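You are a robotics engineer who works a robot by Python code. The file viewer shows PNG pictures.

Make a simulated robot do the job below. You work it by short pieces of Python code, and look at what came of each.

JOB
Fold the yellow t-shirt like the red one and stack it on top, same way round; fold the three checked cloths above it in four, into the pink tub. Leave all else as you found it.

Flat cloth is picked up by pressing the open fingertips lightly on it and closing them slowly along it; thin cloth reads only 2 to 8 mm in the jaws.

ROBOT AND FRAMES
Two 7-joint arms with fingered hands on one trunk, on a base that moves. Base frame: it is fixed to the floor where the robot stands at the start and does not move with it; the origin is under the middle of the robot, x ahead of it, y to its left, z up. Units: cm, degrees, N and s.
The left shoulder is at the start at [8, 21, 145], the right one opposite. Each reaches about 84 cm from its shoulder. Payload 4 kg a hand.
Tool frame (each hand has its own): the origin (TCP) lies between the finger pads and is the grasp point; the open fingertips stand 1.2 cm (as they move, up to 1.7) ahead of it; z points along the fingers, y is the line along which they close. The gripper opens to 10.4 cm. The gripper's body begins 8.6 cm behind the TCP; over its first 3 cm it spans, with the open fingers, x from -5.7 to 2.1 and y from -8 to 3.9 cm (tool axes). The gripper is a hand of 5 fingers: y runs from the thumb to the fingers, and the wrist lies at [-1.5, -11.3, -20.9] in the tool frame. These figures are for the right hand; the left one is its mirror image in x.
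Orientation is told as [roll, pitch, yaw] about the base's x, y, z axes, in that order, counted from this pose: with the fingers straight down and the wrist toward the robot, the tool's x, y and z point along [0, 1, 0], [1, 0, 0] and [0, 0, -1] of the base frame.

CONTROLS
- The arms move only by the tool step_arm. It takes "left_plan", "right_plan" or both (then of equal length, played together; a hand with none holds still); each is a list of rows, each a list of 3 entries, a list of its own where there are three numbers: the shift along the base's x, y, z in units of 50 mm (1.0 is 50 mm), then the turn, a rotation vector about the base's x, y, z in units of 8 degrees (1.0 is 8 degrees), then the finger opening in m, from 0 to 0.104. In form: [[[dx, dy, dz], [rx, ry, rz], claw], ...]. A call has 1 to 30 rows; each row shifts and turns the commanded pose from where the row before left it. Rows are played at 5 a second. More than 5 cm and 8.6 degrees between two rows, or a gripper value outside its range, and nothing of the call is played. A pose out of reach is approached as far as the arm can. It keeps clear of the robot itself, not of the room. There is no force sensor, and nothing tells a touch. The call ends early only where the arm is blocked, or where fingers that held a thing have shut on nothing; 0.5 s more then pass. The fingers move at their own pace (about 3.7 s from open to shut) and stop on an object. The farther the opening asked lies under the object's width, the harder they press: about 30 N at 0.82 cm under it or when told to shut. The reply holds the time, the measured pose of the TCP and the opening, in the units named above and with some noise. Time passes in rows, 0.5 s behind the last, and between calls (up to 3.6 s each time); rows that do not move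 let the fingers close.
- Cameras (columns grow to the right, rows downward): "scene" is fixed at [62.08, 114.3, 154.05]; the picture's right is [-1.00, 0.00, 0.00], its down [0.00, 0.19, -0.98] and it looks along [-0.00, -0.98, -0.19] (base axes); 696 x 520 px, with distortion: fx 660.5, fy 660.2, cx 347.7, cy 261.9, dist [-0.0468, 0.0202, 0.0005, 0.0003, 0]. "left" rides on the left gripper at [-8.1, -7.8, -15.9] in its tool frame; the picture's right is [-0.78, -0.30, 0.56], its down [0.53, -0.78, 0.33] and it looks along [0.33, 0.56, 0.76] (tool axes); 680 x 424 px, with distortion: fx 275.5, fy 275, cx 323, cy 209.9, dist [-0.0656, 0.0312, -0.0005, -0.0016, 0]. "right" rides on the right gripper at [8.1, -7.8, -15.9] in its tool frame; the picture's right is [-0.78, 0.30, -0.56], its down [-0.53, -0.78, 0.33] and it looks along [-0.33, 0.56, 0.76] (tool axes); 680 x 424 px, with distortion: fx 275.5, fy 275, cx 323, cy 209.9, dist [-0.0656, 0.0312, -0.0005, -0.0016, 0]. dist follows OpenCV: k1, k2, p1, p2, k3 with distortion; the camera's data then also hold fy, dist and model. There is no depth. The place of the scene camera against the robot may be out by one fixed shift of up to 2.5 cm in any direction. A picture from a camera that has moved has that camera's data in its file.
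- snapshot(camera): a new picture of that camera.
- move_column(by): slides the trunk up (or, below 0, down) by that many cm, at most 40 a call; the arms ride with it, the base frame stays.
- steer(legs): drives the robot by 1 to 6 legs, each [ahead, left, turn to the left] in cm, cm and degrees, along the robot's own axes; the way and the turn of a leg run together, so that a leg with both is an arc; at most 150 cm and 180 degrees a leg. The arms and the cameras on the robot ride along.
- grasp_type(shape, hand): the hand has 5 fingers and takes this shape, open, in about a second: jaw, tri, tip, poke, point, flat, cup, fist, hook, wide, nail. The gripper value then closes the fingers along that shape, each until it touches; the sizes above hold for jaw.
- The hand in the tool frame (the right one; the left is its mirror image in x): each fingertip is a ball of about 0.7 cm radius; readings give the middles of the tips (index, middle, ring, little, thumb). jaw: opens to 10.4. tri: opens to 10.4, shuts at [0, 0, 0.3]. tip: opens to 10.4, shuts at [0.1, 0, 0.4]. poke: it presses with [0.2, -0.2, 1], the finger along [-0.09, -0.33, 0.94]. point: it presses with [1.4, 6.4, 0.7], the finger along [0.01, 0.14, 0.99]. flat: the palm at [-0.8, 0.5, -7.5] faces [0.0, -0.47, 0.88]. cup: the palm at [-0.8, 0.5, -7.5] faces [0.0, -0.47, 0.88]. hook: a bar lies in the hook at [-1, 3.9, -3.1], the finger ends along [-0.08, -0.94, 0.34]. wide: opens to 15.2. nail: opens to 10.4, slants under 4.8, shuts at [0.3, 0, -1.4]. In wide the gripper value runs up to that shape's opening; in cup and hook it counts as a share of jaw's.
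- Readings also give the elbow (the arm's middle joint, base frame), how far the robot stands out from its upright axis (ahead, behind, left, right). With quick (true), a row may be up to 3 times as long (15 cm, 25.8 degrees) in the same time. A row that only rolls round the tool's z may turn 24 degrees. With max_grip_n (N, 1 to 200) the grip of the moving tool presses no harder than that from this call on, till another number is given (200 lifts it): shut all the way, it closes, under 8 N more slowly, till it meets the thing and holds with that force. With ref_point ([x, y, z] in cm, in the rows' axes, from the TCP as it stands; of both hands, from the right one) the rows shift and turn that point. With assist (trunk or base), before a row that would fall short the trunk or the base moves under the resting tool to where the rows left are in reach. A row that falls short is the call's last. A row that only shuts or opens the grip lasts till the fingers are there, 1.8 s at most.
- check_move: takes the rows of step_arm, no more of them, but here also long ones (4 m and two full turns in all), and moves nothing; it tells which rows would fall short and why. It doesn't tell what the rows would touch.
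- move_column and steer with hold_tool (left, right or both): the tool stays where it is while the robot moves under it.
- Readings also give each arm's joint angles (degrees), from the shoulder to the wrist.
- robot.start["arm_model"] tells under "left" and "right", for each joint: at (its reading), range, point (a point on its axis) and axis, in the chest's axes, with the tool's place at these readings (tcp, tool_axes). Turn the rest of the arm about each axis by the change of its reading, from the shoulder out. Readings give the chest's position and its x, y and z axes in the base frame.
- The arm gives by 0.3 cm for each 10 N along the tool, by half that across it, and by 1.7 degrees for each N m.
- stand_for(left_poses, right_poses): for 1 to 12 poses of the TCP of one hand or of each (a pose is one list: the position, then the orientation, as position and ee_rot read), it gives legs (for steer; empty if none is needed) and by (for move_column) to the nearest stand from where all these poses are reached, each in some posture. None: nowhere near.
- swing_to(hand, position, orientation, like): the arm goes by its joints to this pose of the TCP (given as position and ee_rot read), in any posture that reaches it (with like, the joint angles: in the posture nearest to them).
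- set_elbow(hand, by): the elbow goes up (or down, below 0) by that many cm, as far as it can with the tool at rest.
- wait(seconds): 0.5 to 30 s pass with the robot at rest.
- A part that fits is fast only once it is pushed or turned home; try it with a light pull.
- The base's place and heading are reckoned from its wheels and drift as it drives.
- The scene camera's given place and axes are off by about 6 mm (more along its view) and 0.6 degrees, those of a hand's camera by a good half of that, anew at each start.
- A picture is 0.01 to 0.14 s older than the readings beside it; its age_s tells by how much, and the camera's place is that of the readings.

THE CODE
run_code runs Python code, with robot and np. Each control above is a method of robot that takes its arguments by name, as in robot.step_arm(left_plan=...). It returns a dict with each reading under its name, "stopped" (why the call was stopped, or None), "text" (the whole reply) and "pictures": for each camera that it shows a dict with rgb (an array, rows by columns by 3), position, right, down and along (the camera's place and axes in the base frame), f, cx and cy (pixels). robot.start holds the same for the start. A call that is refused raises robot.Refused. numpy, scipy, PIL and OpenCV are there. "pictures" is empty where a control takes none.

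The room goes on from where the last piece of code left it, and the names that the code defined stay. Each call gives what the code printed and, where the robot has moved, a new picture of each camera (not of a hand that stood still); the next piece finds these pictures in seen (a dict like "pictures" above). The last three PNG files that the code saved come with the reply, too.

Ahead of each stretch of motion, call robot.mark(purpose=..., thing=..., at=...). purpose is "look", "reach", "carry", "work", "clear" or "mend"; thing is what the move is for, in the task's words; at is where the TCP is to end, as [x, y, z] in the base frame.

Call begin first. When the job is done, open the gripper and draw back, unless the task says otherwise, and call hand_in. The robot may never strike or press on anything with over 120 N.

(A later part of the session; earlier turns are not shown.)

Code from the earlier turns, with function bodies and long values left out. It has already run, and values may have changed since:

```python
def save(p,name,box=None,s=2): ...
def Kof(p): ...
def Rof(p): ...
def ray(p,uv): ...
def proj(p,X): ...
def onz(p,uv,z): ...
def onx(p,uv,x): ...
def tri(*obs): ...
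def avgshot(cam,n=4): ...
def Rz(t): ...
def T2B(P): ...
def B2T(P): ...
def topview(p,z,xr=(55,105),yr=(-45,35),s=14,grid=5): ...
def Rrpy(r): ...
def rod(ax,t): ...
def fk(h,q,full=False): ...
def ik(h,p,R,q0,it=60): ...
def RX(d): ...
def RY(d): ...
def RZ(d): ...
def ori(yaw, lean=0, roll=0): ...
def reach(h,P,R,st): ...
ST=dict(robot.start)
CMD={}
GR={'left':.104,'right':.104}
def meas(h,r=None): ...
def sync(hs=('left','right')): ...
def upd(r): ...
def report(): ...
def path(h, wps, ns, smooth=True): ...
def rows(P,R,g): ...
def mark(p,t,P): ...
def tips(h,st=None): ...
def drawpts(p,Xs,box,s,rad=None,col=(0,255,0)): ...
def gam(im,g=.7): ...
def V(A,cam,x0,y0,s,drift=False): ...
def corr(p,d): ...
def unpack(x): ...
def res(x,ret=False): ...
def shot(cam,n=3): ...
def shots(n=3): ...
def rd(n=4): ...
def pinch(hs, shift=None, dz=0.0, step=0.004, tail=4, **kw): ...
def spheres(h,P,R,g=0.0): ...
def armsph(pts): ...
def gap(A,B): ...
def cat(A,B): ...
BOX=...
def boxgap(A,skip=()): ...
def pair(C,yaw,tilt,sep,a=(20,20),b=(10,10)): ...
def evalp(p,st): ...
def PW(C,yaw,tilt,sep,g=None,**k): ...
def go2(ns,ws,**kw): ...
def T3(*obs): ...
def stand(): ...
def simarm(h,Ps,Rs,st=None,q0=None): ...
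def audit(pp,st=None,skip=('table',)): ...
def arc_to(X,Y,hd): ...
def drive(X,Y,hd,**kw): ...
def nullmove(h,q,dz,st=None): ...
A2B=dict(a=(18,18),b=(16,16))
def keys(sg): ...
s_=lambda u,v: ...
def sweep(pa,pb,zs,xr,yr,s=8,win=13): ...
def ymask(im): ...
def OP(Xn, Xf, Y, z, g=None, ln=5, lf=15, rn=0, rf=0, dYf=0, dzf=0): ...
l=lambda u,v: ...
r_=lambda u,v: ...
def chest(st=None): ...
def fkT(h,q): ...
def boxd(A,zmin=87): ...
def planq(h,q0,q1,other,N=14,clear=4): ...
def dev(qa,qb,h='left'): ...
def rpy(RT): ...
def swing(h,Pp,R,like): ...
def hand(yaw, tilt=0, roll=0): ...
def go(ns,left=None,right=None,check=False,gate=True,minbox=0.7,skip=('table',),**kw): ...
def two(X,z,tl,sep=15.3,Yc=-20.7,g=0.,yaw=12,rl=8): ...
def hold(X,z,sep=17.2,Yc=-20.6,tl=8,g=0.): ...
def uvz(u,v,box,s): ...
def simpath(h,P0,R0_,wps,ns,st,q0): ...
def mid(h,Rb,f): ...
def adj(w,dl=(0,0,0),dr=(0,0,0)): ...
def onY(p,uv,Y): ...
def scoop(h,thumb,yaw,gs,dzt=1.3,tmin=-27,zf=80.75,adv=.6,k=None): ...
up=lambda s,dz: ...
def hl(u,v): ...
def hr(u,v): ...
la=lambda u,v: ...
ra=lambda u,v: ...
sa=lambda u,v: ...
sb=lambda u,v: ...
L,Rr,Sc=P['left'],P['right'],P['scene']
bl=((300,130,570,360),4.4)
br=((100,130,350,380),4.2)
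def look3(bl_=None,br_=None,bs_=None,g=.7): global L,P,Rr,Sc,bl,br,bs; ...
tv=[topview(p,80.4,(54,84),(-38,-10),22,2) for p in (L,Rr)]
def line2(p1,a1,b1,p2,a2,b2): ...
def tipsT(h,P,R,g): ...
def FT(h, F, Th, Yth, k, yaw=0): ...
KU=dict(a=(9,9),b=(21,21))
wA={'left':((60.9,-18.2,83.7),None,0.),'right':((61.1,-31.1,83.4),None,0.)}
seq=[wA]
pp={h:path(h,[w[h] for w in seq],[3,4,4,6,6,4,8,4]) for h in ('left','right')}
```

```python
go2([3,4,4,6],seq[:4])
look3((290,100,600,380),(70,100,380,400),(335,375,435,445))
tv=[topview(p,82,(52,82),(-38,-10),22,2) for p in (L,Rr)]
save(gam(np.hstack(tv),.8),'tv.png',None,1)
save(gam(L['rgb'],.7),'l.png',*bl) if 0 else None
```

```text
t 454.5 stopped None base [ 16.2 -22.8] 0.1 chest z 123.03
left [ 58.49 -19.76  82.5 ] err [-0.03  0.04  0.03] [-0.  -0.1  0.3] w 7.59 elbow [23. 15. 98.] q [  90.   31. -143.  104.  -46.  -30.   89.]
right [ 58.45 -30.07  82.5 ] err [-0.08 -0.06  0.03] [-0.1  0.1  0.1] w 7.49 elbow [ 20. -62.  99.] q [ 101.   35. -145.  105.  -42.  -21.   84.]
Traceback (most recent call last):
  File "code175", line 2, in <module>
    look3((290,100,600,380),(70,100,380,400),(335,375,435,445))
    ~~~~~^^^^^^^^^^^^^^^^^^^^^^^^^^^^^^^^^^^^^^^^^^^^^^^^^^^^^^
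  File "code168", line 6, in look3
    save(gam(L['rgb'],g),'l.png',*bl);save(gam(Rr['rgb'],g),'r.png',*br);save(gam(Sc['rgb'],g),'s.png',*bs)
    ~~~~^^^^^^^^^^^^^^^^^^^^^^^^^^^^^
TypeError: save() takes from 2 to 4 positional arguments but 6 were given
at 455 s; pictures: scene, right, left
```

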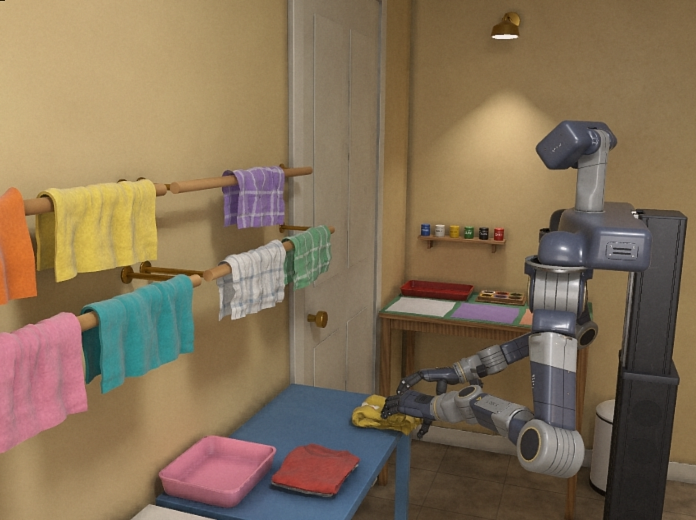

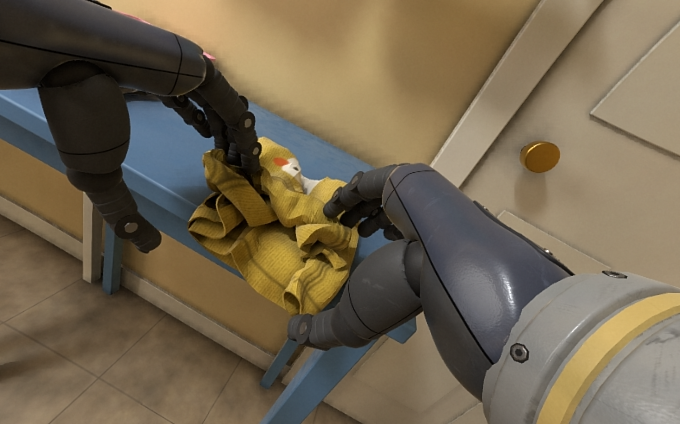

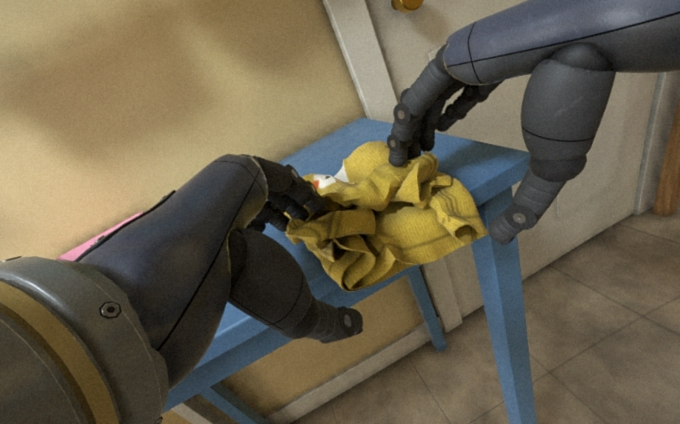

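```python
look3(((270,120,510,320),5),((170,120,390,330),5),((335,375,435,445),11))
```

```text
at 455 s; pictures: l.png, r.png, s.png
```

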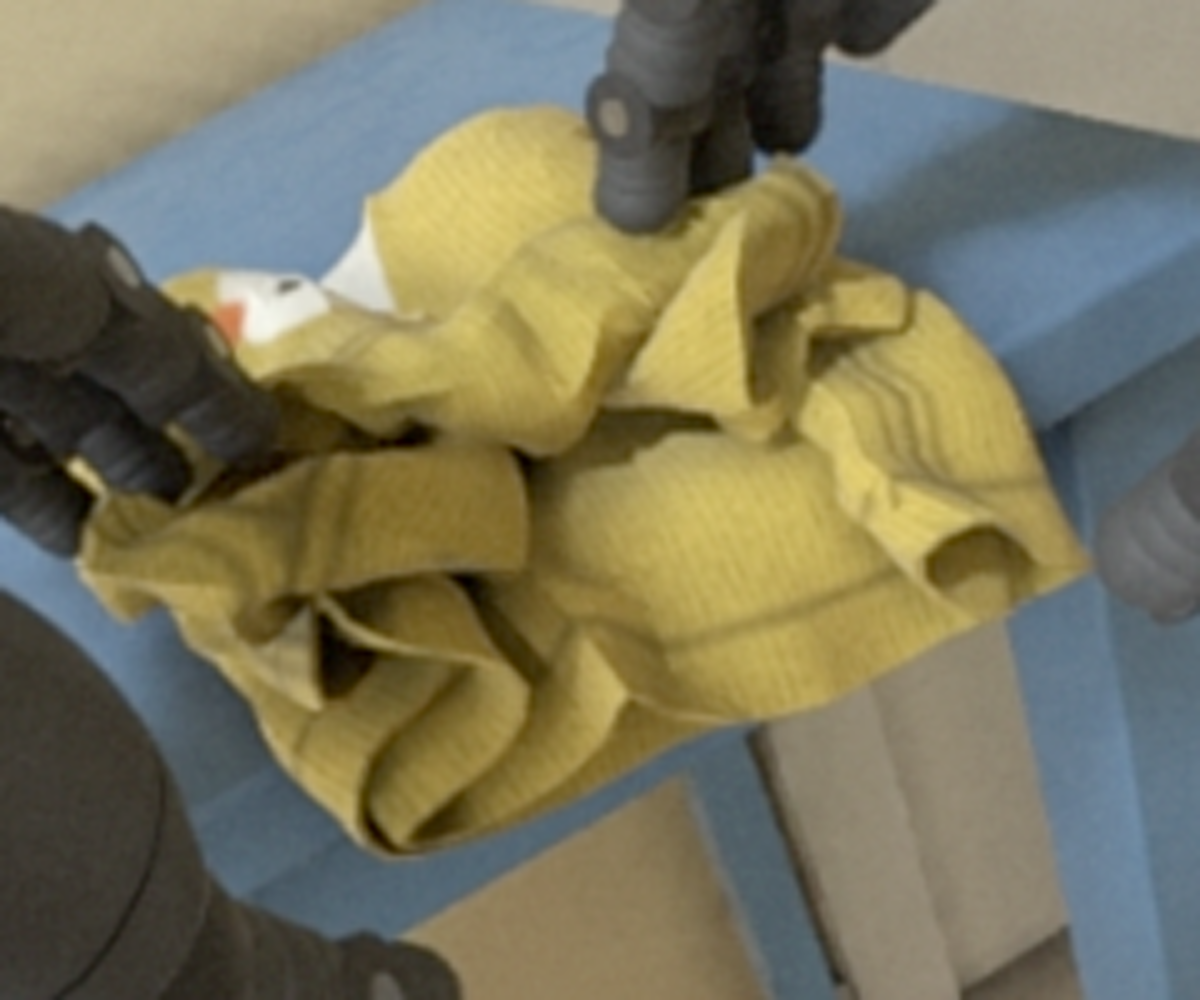

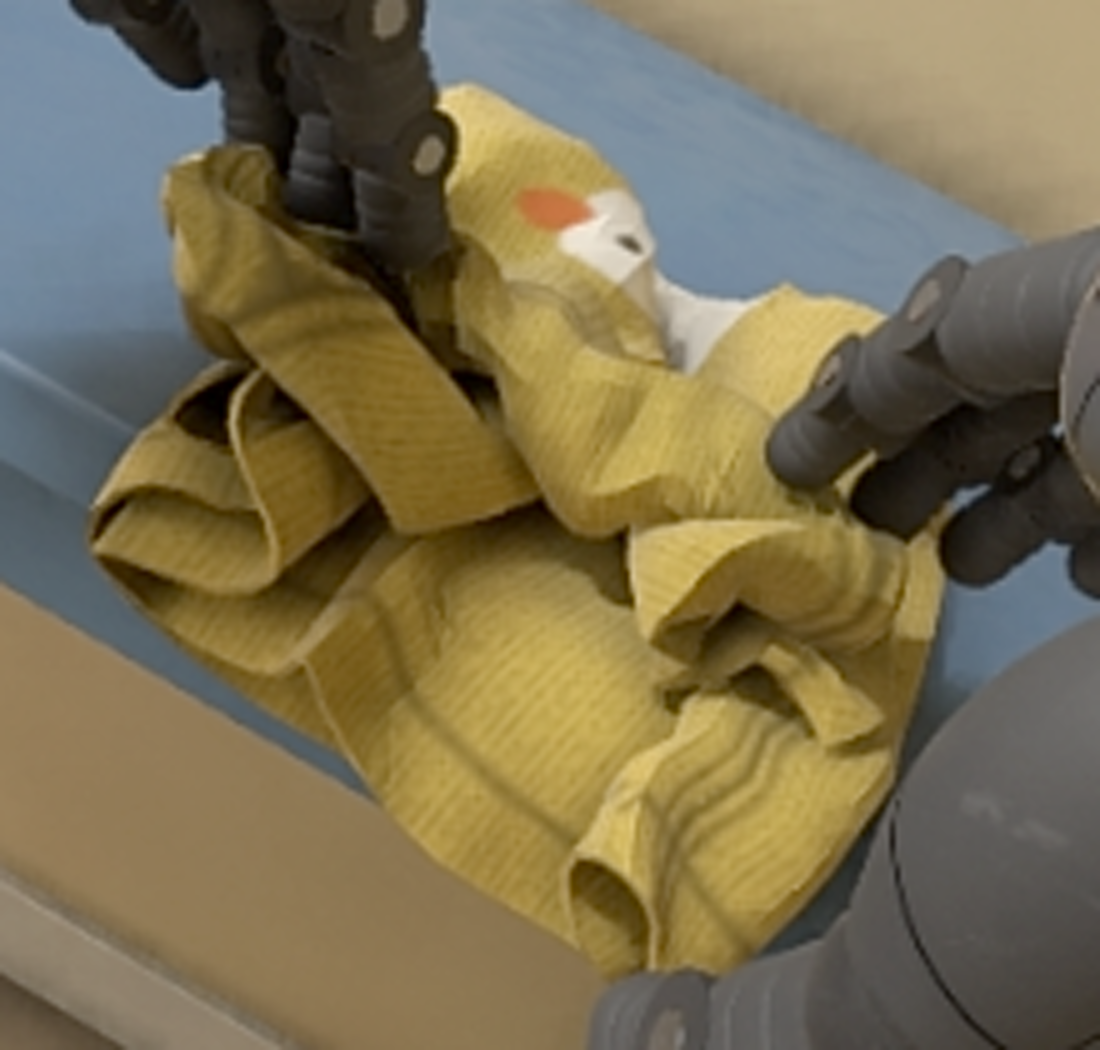

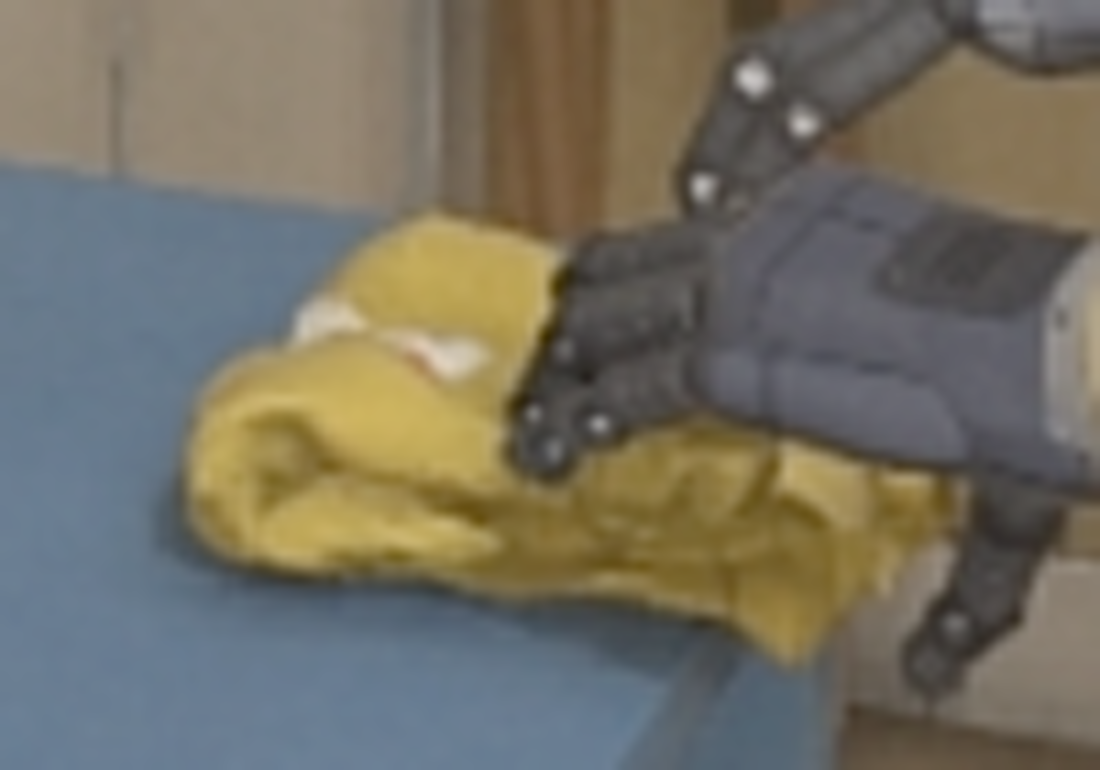

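```python
for n,a,b in [('beak',(228,320),(553,207)),('eye',(290,287),(630,242)),('collar rib end',(425,320),(665,365)),('neck fold',(548,455),(600,535)),('L shoulder',(85,570),(175,175)),('R shoulder',(835,195),(930,600)),('R flap corner',(748,410),(650,640)),('hem+Y',(400,853),(92,545)),('collar L',(245,355),(505,285)),('collar R',(590,225),(790,430))]:
    print(n,T3((L,uvz(*a,*bl)),(Rr,uvz(*b,*br))))
tv=[topview(p,83.3,(54,78),(-36,-12),25,2) for p in (L,Rr)]
save(gam(np.hstack(tv),.8),'tv.png',None,1)
```

```text
beak (array([ 66.4, -22. ,  84.4]), [0.01, 0.01])
eye (array([ 67.4, -23.5,  84.1]), [0.06, 0.06])
collar rib end (array([ 66. , -25.3,  82.7]), [0.08, 0.08])
neck fold (array([ 63.7, -26. ,  80.2]), [0.05, 0.05])
L shoulder (array([ 60.3, -18.1,  84.4]), [0.05, 0.05])
R shoulder (array([ 61.6, -31.5,  83.4]), [0.21, 0.21])
R flap corner (array([ 59.4, -28. ,  81.9]), [0.02, 0.02])
hem+Y (array([ 57.1, -20.1,  79.8]), [0.1, 0.1])
collar L (array([ 65.3, -22. ,  83.6]), [0.51, 0.51])
collar R (array([ 63.6, -28.2,  84. ]), [0.1, 0.1])
at 455 s; pictures: tv.png
```

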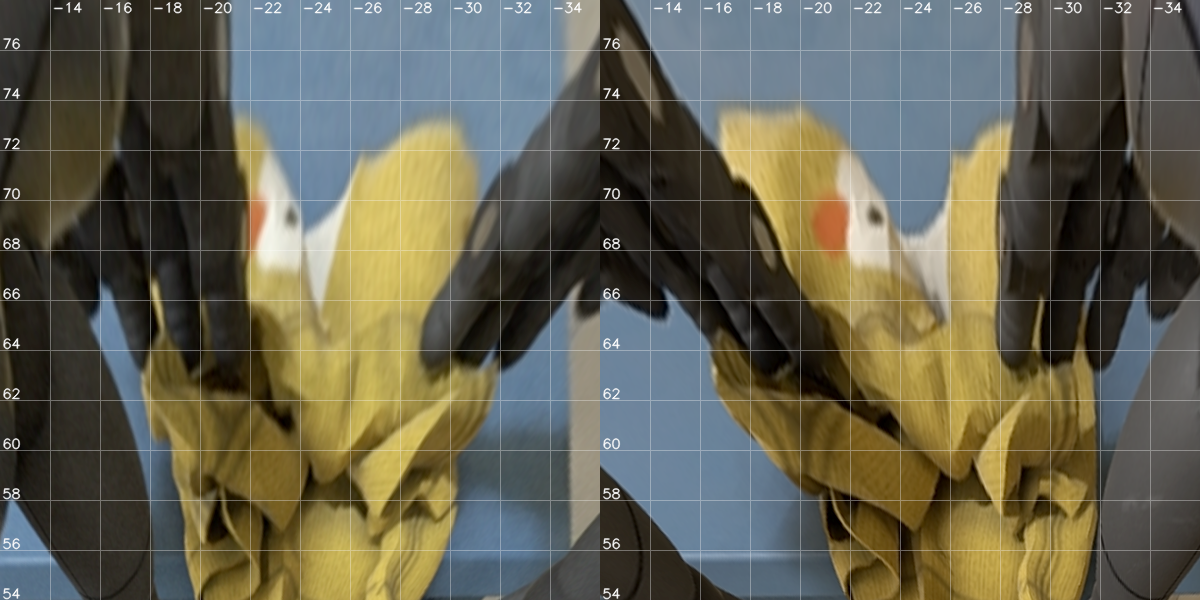

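```python
KS=dict(a=(6,6),b=(8,8))
def FTw(h,F,Th,Y,k): return FT(h,F,Th,Y,k)[0]
sq=[((64.0,87.0),(57.5,84.5),-28.0,dict(a=(8,8),b=(15,15))),((68.3,86.4),(65.4,86.2),-25.0,KS),((68.3,81.25),(65.6,81.75),-25.0,KS),((68.3,81.25),(63.5,81.75),-25.0,KS),((68.3,81.25),(61.2,81.75),-25.1,KS),((68.3,81.25),(58.6,81.75),-25.3,KS)]
wr=[]
for F,Th,Y,k in sq:
    w,x,t=FT('right',F,Th,Y,k);wr.append(w);print(x.round(1),w[0].round(1),t.round(1).tolist())
Rl=pair((0,0,0),0,20,10,a=(18,18),b=(22,22))['left'][1]
wl=[((58.8,-18.6,85.0),mid('left',Rl,.4),None),((59.2,-15.5,85.5),Rl,None)]+[(None,None,None)]*4
ns=[4,7,5,5,5,5]
pp={'left':path('left',wl,ns),'right':path('right',wr,ns)}
S=audit(pp)
```

```text
[20.5  5.5] [ 60.7 -27.6  86.1] [[63.8, -26.5, 87.2], [64.2, -28.1, 86.8], [64.5, -29.7, 86.9], [64.3, -31.6, 88.0], [57.5, -28.0, 84.5]]
[6.2 1.4] [ 66.9 -24.9  86.6] [[68.2, -24.1, 86.5], [68.4, -25.8, 86.3], [68.7, -27.4, 86.5], [68.7, -29.1, 87.8], [65.4, -25.0, 86.2]]
[-8.   1.2] [ 67.  -24.9  81.8] [[68.2, -24.1, 81.4], [68.4, -25.8, 81.1], [68.7, -27.4, 81.2], [69.0, -29.1, 82.5], [65.6, -25.0, 81.8]]
[-4.9  3.3] [ 66.  -24.8  81.8] [[68.2, -23.9, 81.4], [68.4, -25.6, 81.1], [68.7, -27.2, 81.2], [68.9, -28.9, 82.5], [63.5, -25.0, 81.8]]
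[-3.6  5.6] [ 64.8 -24.8  81.8] [[68.2, -23.8, 81.4], [68.4, -25.4, 81.1], [68.7, -27.1, 81.3], [68.9, -28.8, 82.5], [61.2, -25.1, 81.8]]
[-2.9  8.2] [ 63.5 -24.8  81.8] [[68.2, -23.7, 81.4], [68.4, -25.4, 81.1], [68.7, -27.0, 81.3], [68.9, -28.7, 82.5], [58.6, -25.3, 81.8]]
left ik err 0.00 margin 7 box (np.float64(25.6), 'tub') arm-table (np.float64(21.9), 'table') q [  76.   51. -132.  110.  -26.  -25.   87.]
right ik err 0.00 margin 4 box (np.float64(23.2), 'green') arm-table (np.float64(19.8), 'table') q [ 35.  38. -89.  94.  14. -66.  58.]
arms gap 2.3
at 455 s; pictures: none, as the robot has not moved
```

```python
mark('work','yellow t-shirt: smooth the neck',wr[-1][0])
go(ns,left=wl,right=wr)
look3(((270,120,560,360),4),((170,120,420,400),4),((335,375,435,445),11))
```

```text
Traceback (most recent call last):
  File "code179", line 2, in <module>
    go(ns,left=wl,right=wr)
    ~~^^^^^^^^^^^^^^^^^^^^^
  File "code66", line 8, in go
    t=robot.check_move(**{h+'_plan':rows(*pp[h]) for h in pp})['text']
      ~~~~~~~~~~~~~~~~^^^^^^^^^^^^^^^^^^^^^^^^^^^^^^^^^^^^^^^^
Refused: the rows must be a list of 1 to 30 entries
at 455 s; pictures: none, as the robot has not moved
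```

```python
ns=[4,7,4,5,5,5]
go(ns,left=wl,right=wr)
look3(((270,120,560,360),4),((170,120,420,400),4),((335,375,435,445),11))
```

```text
t 461.7 stopped None base [ 16.2 -22.8] 0.1 chest z 123.1
left [ 59.14 -15.41  85.52] err [-0.06  0.09  0.02] [-0.1  0.1  0.3] w 7.59 elbow [ 27.  22. 105.] q [  79.   50. -132.  110.  -25.  -24.   83.]
right [ 63.43 -24.84  81.86] err [-0.07 -0.02  0.03] [ 0.1  0.  -0.2] w 8.27 elbow [ 37. -55.  98.] q [ 36.  34. -86.  95.  12. -67.  55.]
at 462 s; pictures: scene, right, left, l.png, r.png, s.png
```

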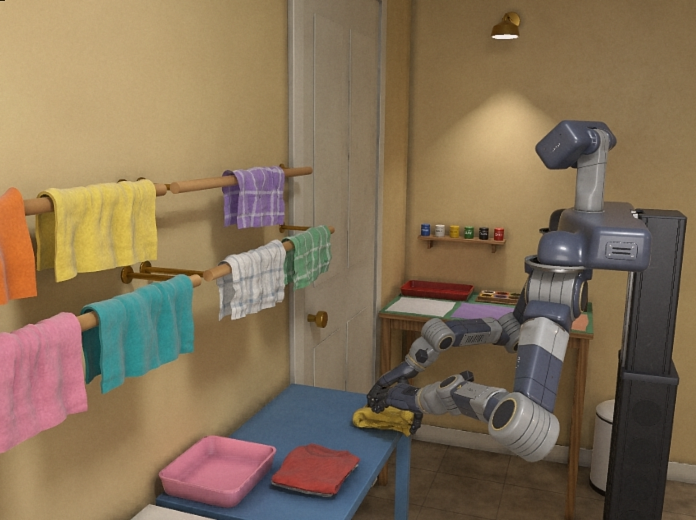

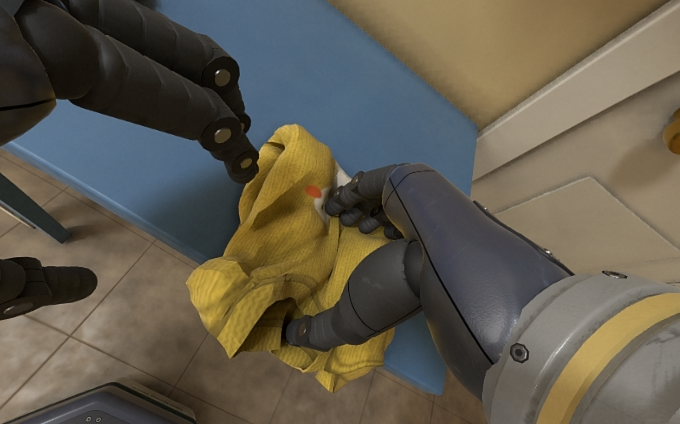

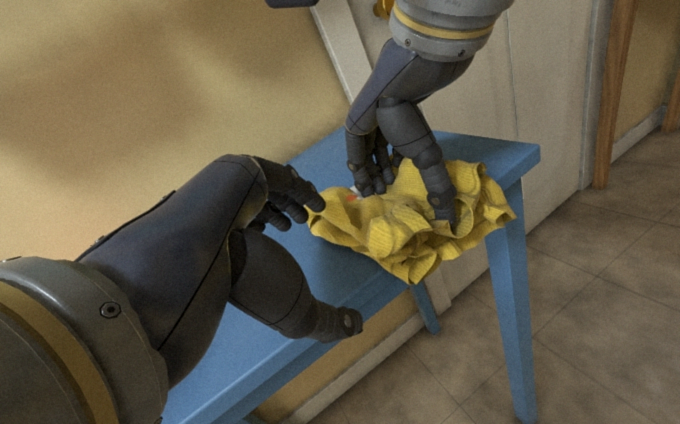

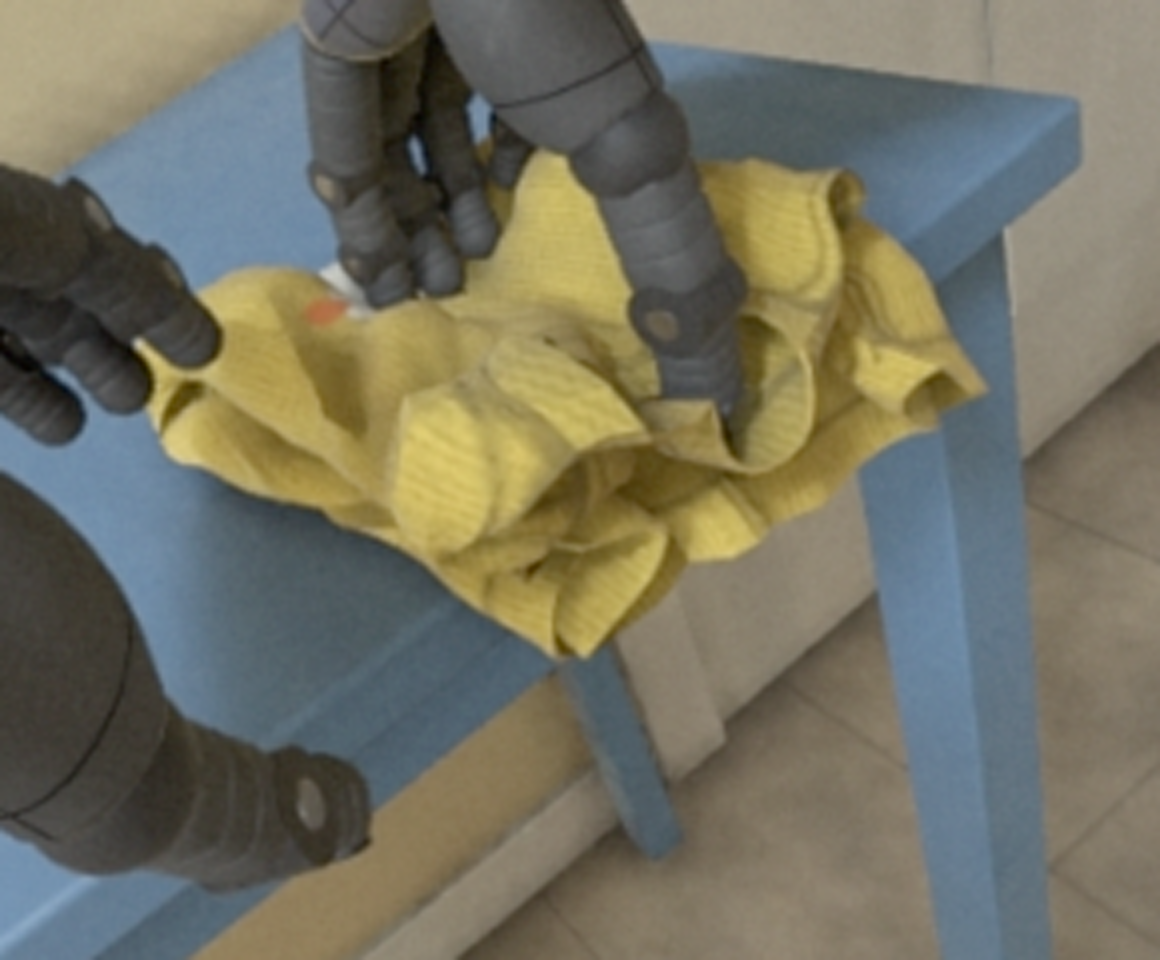

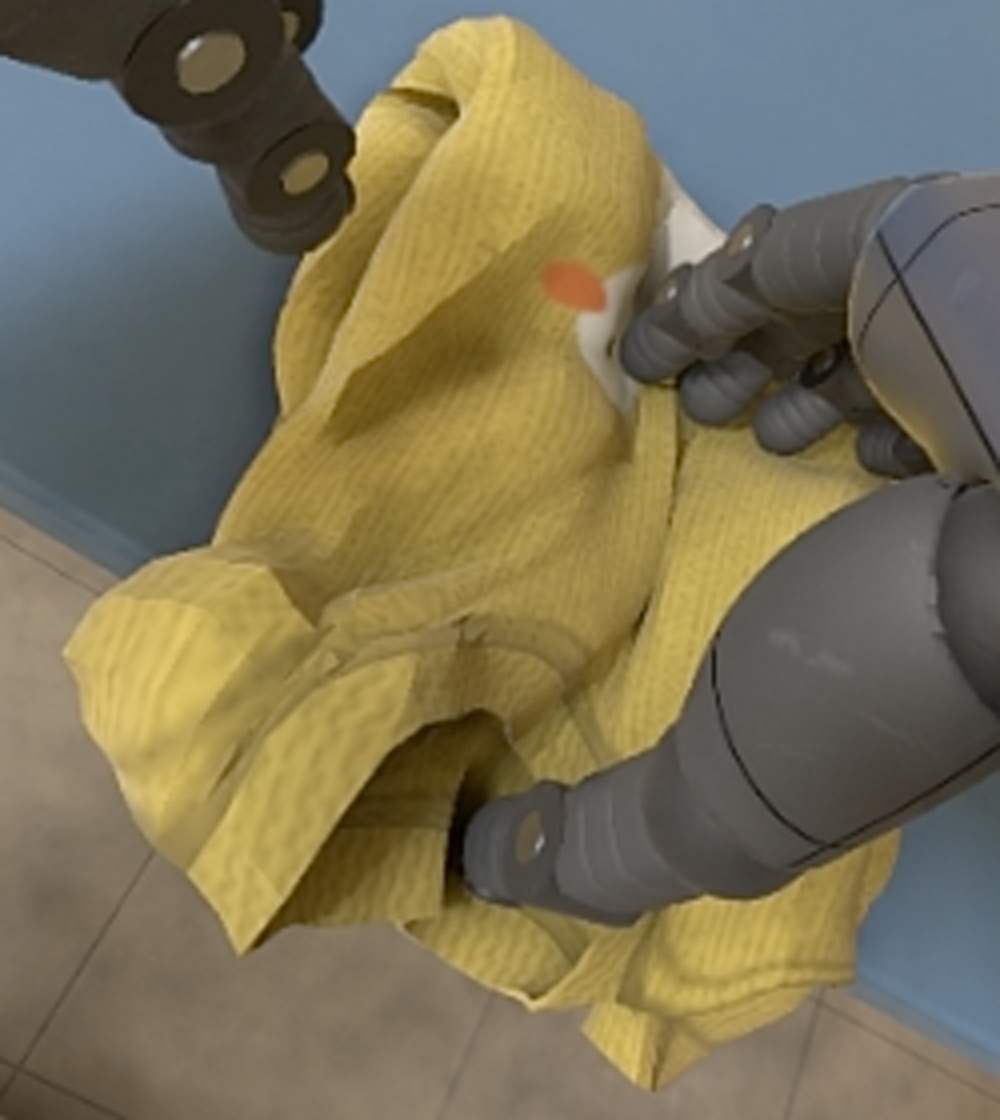

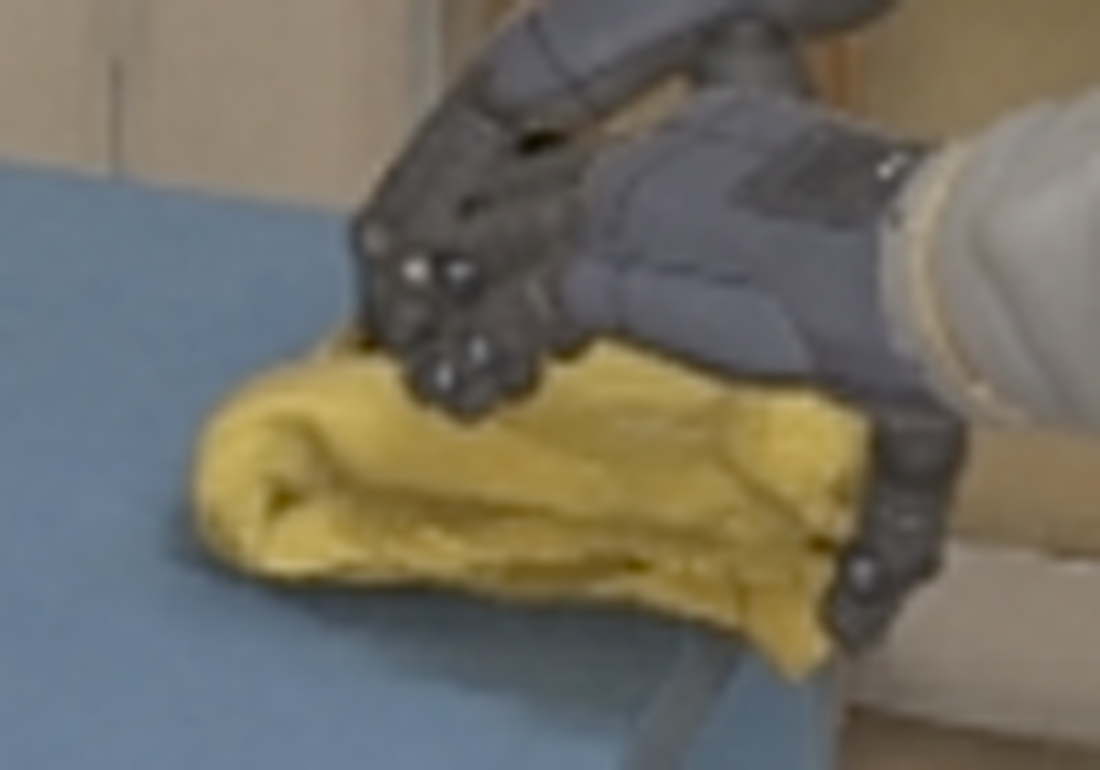

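```python
for n,a,b in [('beak',(328,312),(574,287)),('L neck tip',(650,438),(243,952)),('L shoulder top',(408,398),(65,655)),('L seam',(548,338),(470,617)),('back collar',(715,402),(440,915)),('back collar2',(752,470),(535,1005)),('hem -Y',(985,390),(652,1088)),('R shoulder',(838,175),(853,982))]:
    print(n,T3((L,uvz(*a,*bl)),(Rr,uvz(*b,*br))))
tv=[topview(p,83,(52,78),(-36,-12),25,2) for p in (L,Rr)]
save(gam(np.hstack(tv),.8),'tv.png',None,1)
```

```text
beak (array([ 67.1, -21.5,  83.1]), [0.04, 0.04])
L neck tip (array([ 55.5, -22. ,  84.9]), [0.01, 0.01])
L shoulder top (array([ 56.8, -18.7,  87.5]), [0.22, 0.22])
L seam (array([ 60.4, -22.9,  83.9]), [0.47, 0.47])
back collar (array([ 57. , -24.5,  82.9]), [0.02, 0.02])
back collar2 (array([ 57.1, -26.1,  80.7]), [1.05, 1.05])
hem -Y (array([ 56.7, -30.9,  78.4]), [0.02, 0.02])
R shoulder (array([ 58.9, -30.4,  83.8]), [0.14, 0.14])
at 462 s; pictures: tv.png
```

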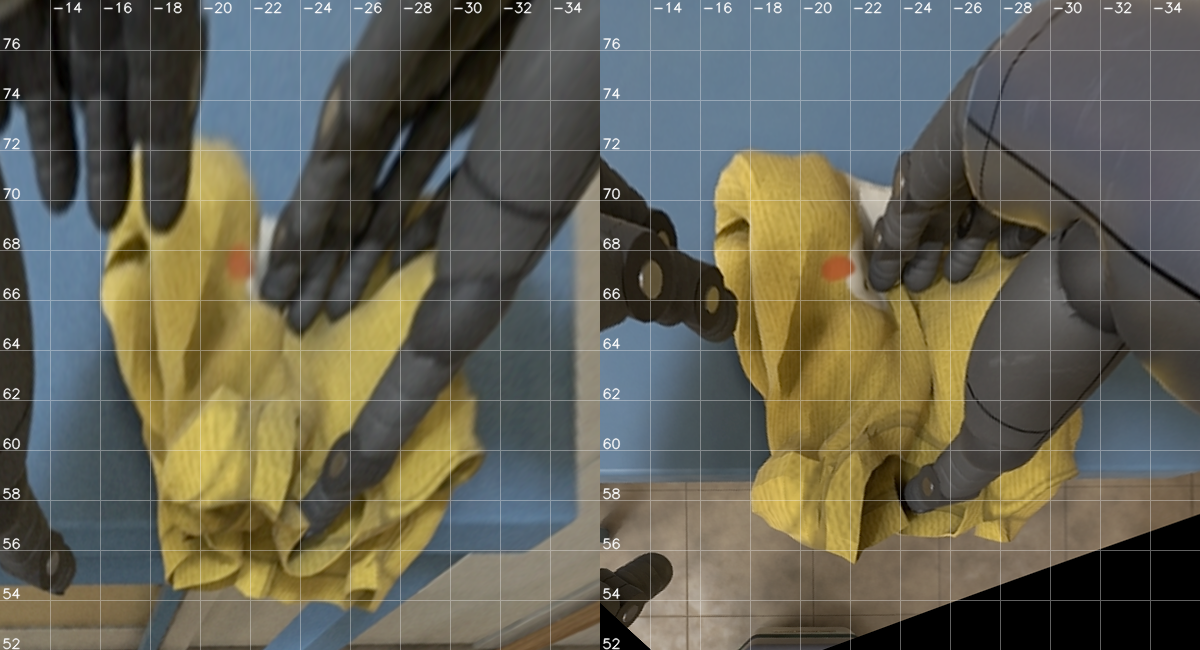

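```python
KL=dict(a=(12,12),b=(22,22))
sq=[((63.2,86.2),(55.0,81.5),-17.5),((63.2,83.9),(55.8,78.0),-19.8),((63.8,83.2),(58.6,78.2),-20.3),((63.0,82.8),(58.8,81.0),-20.3),((62.5,82.3),(60.0,81.1),-20.3)]
wl=[]
for F,Th,Y in sq:
    w,x,t=FT('left',F,Th,Y,KL);wl.append(w);print(x.round(1),w[0].round(1),t.round(1).tolist())
ns=[3,4,5,6,4]
pp={'left':path('left',wl,ns),'right':path('right',[(None,)]*5,ns)}
S=audit(pp)
print([round(gap(a[3],b[3]),1) for a,b in zip(S['left'],S['right'])],[round(s[2]) for s in S['left']])
```

```text
[26.5  8.1] [ 59.  -18.3  84.2] [[62.9, -19.9, 86.4], [63.5, -18.4, 86.0], [64.0, -16.8, 86.0], [63.9, -14.9, 86.9], [55.0, -17.5, 81.5]]
[35.3  8.1] [ 59.3 -20.6  81.2] [[62.9, -22.2, 84.1], [63.5, -20.7, 83.7], [64.0, -19.1, 83.8], [63.8, -17.2, 84.7], [55.8, -19.8, 78.0]]
[41.   5.8] [ 61.  -20.9  81. ] [[63.4, -22.3, 83.3], [64.2, -20.8, 83.1], [64.6, -19.1, 83.2], [64.3, -17.2, 84.0], [58.6, -20.3, 78.2]]
[21.3  3.1] [ 60.8 -20.7  82.2] [[62.7, -21.8, 83.0], [63.3, -20.2, 82.6], [63.8, -18.6, 82.5], [63.8, -16.7, 83.4], [58.8, -20.3, 81.0]]
[25.5  1.3] [ 61.1 -20.5  82. ] [[62.2, -21.4, 82.5], [62.8, -19.9, 82.1], [63.3, -18.3, 82.1], [63.2, -16.3, 83.0], [60.0, -20.3, 81.1]]
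left ik err 0.00 margin 6 box (np.float64(25.6), 'tub') arm-table (np.float64(18.2), 'table') q [  67.   39. -131.   99.  -45.  -33.  102.]
right ik err 0.00 margin 47 box (np.float64(28.2), 'green') arm-table (np.float64(20.1), 'table') q [ 34.  30. -82.  94.  10. -68.  50.]
arms gap 2.4
[np.float64(5.5), np.float64(5.1), np.float64(4.8), np.float64(4.7), np.float64(3.9), np.float64(3.3), np.float64(3.0), np.float64(2.9), np.float64(2.8), np.float64(2.7), np.float64(2.6), np.float64(2.6), np.float64(2.6), np.float64(2.6), np.float64(2.5), np.float64(2.5), np.float64(2.4), np.float64(2.4), np.float64(2.5), np.float64(2.5), np.float64(2.6), np.float64(2.6), np.float64(2.7)] [15, 13, 11, 9, 7, 6, 6, 6, 6, 7, 8, 8, 8, 9, 11, 12, 14, 16, 18, 18, 17, 17, 16]
at 462 s; pictures: none, as the robot has not moved
```

```python
mark('reach','yellow t-shirt',wl[-1][0])
go(ns[:3],left=wl[:3])
look3(((230,120,560,400),3.5),((130,120,420,400),4),((335,375,435,445),11))
```

```text
t 465.2 stopped None base [ 16.2 -22.8] 0.1 chest z 123.1
left [ 60.69 -20.96  81.02] err [-0.31 -0.04  0.05] [-0.   0.1 -0.2] w 4.11 elbow [25. 14. 98.] q [  83.   29. -142.   89.  -94.  -32.  130.]
right [ 63.4  -24.87  81.88] err [-0.1  -0.04  0.05] [ 0.1 -0.3 -0.1] w 8.27 elbow [ 37. -55.  98.] q [ 36.  34. -86.  94.  11. -67.  55.]
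at 466 s; pictures: scene, left, l.png, r.png, s.png
```

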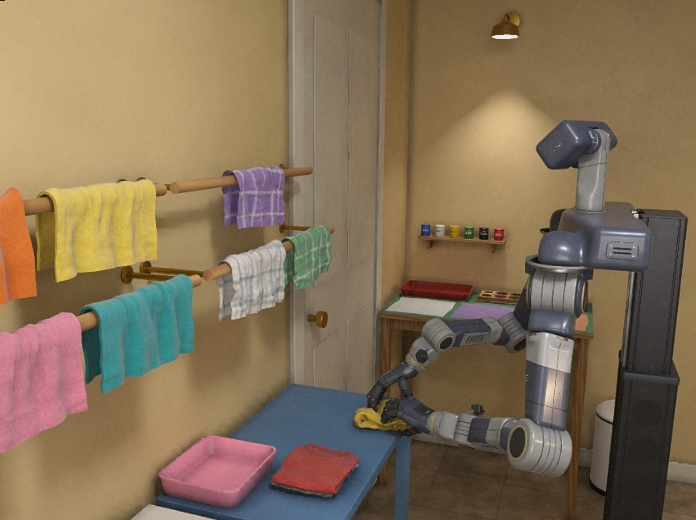

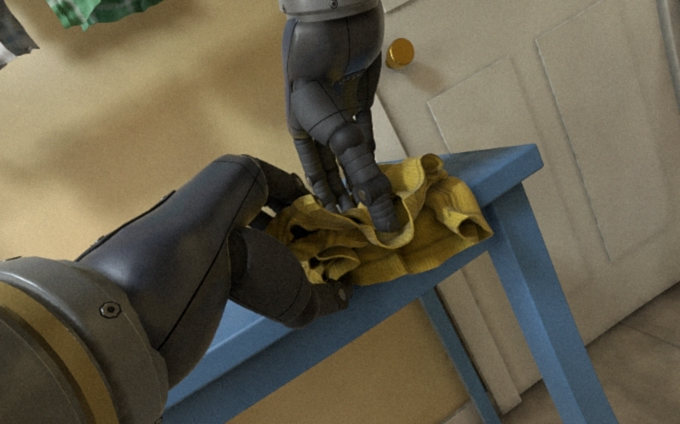

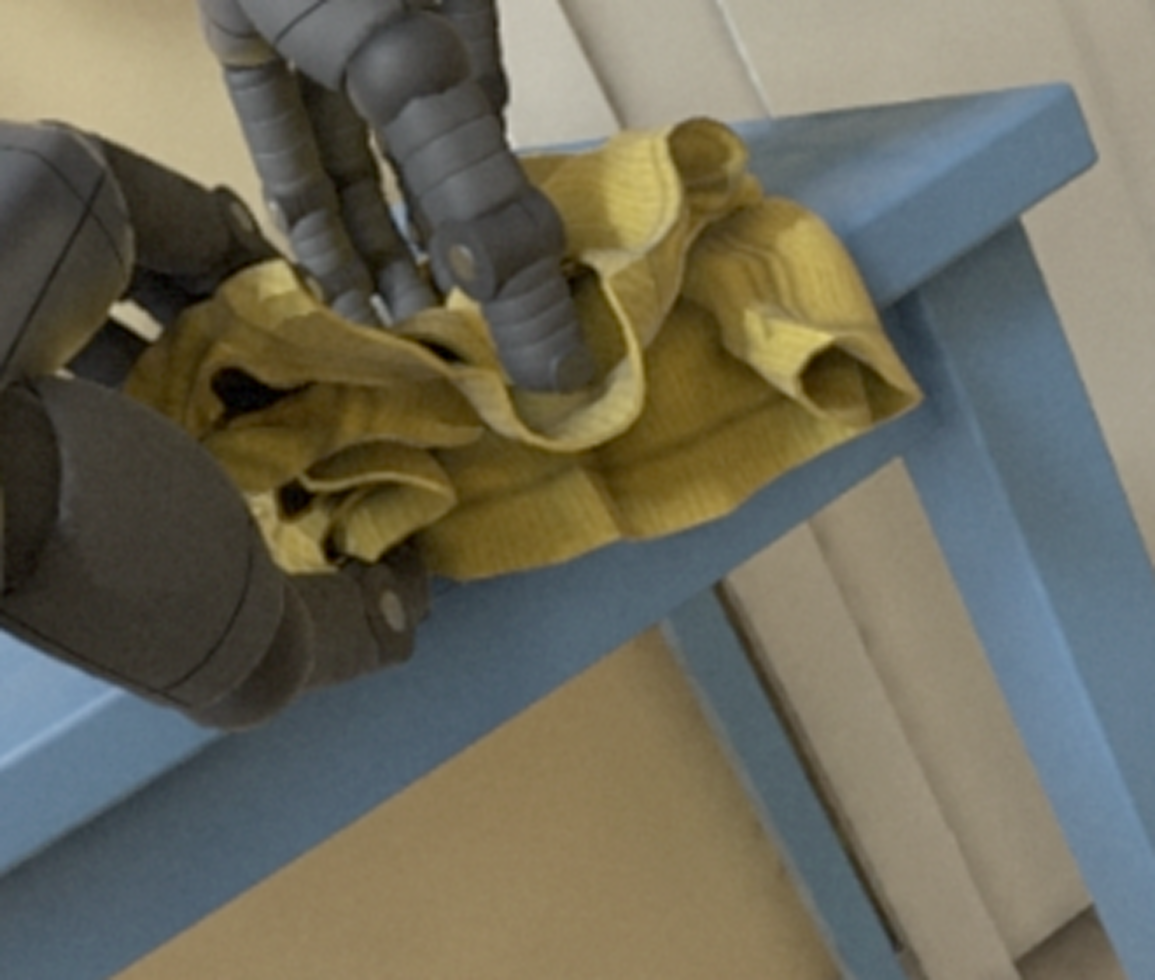

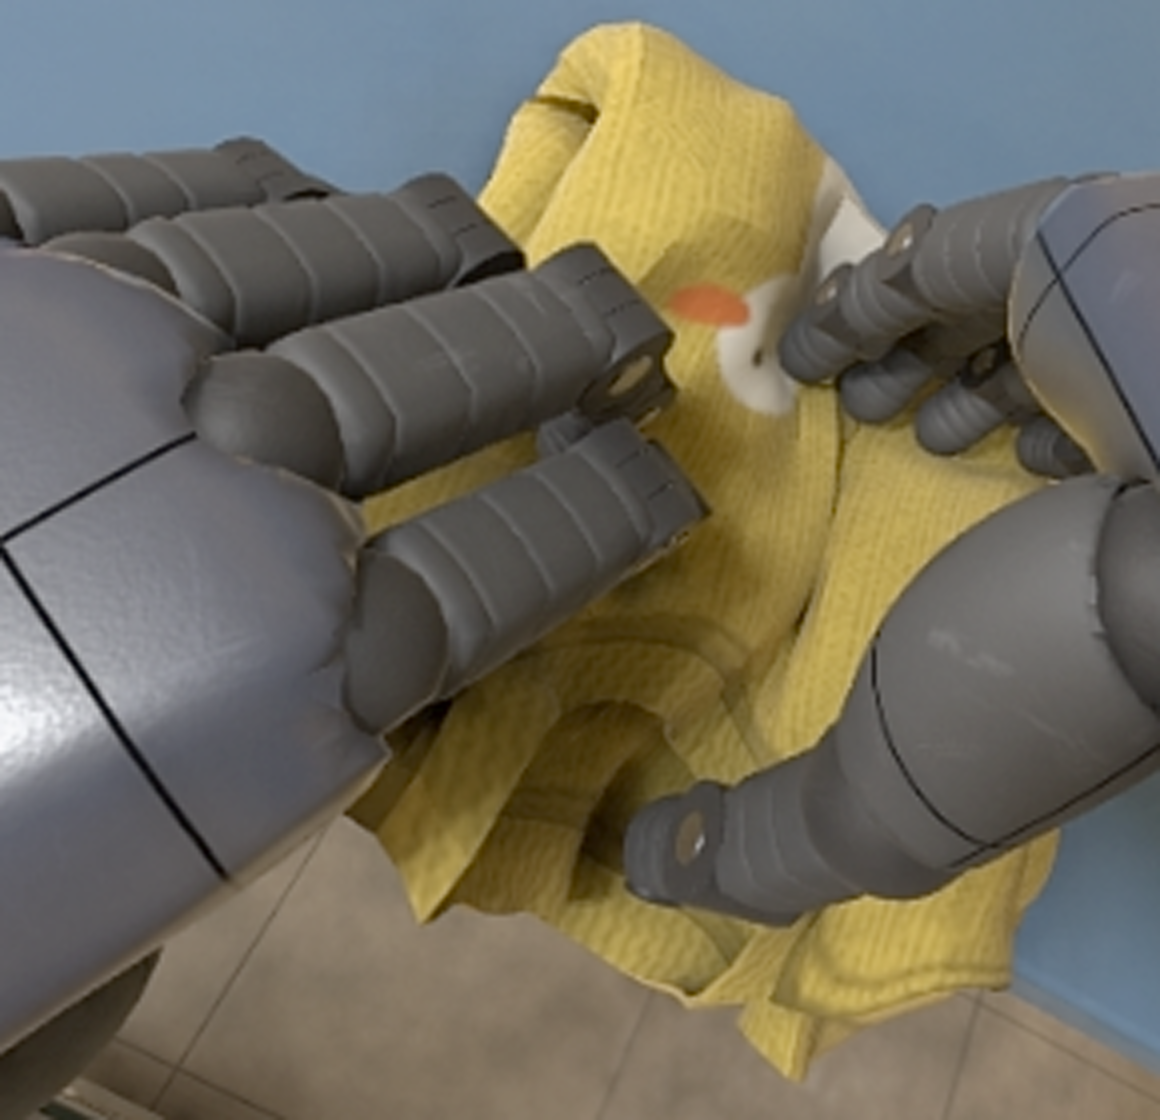

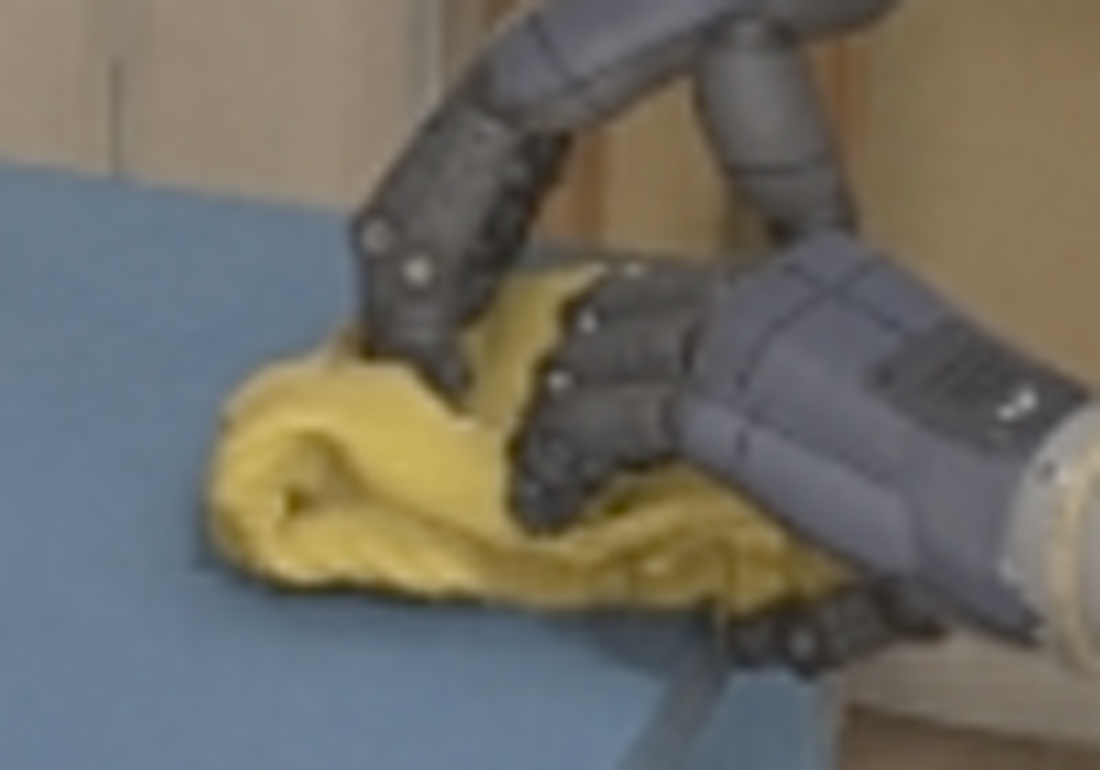

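```python
print(ST['left_fingertips'],B2T(tips('left')).round(2),GR)
print(B2T(tips('right')).round(2))
print(ST['text'][:1500] if 'text' in ST else '')
```

```text
[[-0.6, 2.61, 0.46], [1.09, 2.77, 0.39], [2.79, 2.61, -0.02], [4.18, 2.8, -1.16], [-0.2, -2.33, 0.21]] [[ 62.52 -22.18  82.61]
 [ 63.26 -20.66  82.53]
 [ 63.59 -18.93  82.47]
 [ 63.58 -17.28  83.2 ]
 [ 59.13 -20.76  79.27]] {'left': np.float64(0.058126050633248355), 'right': np.float64(0.08240088816371331)}
[[ 68.06 -23.67  81.43]
 [ 68.33 -25.38  81.15]
 [ 68.51 -27.13  81.42]
 [ 68.7  -28.82  82.5 ]
 [ 58.51 -25.31  81.69]]
clock: 465.2
left_position: [49.86, -40.45, 81.02]
left_ee_rot: [-11.4, -44.4, -35.8]
left_width: 4.11
left_shape: jaw
left_fingertips: [[-0.6, 2.61, 0.46], [1.09, 2.77, 0.39], [2.79, 2.61, -0.02], [4.18, 2.8, -1.16], [-0.2, -2.33, 0.21]]
left_joint angles: [83.0, 28.7, -141.8, 89.1, -94.4, -32.3, 129.6]
left_elbow: [28.1, 4.6, 97.6]
right_position: [51.07, -45.05, 81.88]
right_ee_rot: [8.3, 1.7, -14.2]
right_width: 8.27
right_shape: jaw
right_fingertips: [[0.67, 4.77, 0.41], [-1.08, 4.87, 0.43], [-2.79, 4.87, -0.09], [-4.31, 4.85, -1.4], [0.0, -4.9, 0.34]]
right_joint angles: [35.6, 33.8, -86.5, 94.5, 11.3, -67.1, 54.7]
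right_elbow: [15.5, -64.3, 98.1]
left joints allow a turn about the tool's z of: [130.0, -200.0]
trunk travel left (down, up): [-60.6, 23.4]
robot x, y, heading: [7.41, -26.96, -19.9]
stands out: [55.0, 27.0, 44.0, 39.0]
chest position: [7.5, -27.07, 123.1]
chest axes: [[0.9402, -0.3407, -0.0007], [0.3407, 0.9402, -0.0002], [0.0008, 0.0, 1.0]]
at 466 s; pictures: none, as the robot has not moved
```

```python
sync(['left']);GR['left']=.041
w1,x,t=FT('left',(63.1,82.9),(58.4,79.9),-20.5,KL);print(x)
w2,x,t=FT('left',(63.4,83.0),(58.3,81.05),-20.3,KL);print(x)
go([2,4],left=[(w1[0],w1[1],.041),(w2[0],w2[1],.041)])
print(B2T(tips('left')).round(2))
w3,x,t=FT('left',(62.8,82.45),(60.9,81.35),-20.3,KL);print(x,w3[0],CMD['left'][0])
```

```text
[30.16585566  4.1423348 ]
[18.58634909  4.02427742]
t 467.2 stopped None base [ 16.2 -22.8] 0.1 chest z 123.03
left [ 61.05 -20.71  82.35] err [ 0.29  0.04 -0.  ] [ 0.1 -0.   0.2] w 4.16 elbow [ 30.  17. 100.] q [  67.   38. -126.  102.  -25.  -34.   84.]
right [ 63.48 -24.9   81.85] err [-0.03 -0.08  0.02] [ 0.1 -0.3 -0.1] w 8.24 elbow [ 37. -55.  98.] q [ 36.  34. -87.  95.  11. -67.  55.]
[[ 63.49 -21.94  83.2 ]
 [ 64.01 -20.39  82.77]
 [ 64.46 -18.78  82.53]
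 [ 64.67 -16.97  83.36]
 [ 58.64 -20.29  81.1 ]]
[31.03041541  0.6910421 ] [ 61.69465878 -20.42717315  82.20267983] [ 60.76353163 -20.74845098  82.35404285]
at 468 s; pictures: scene, left
```

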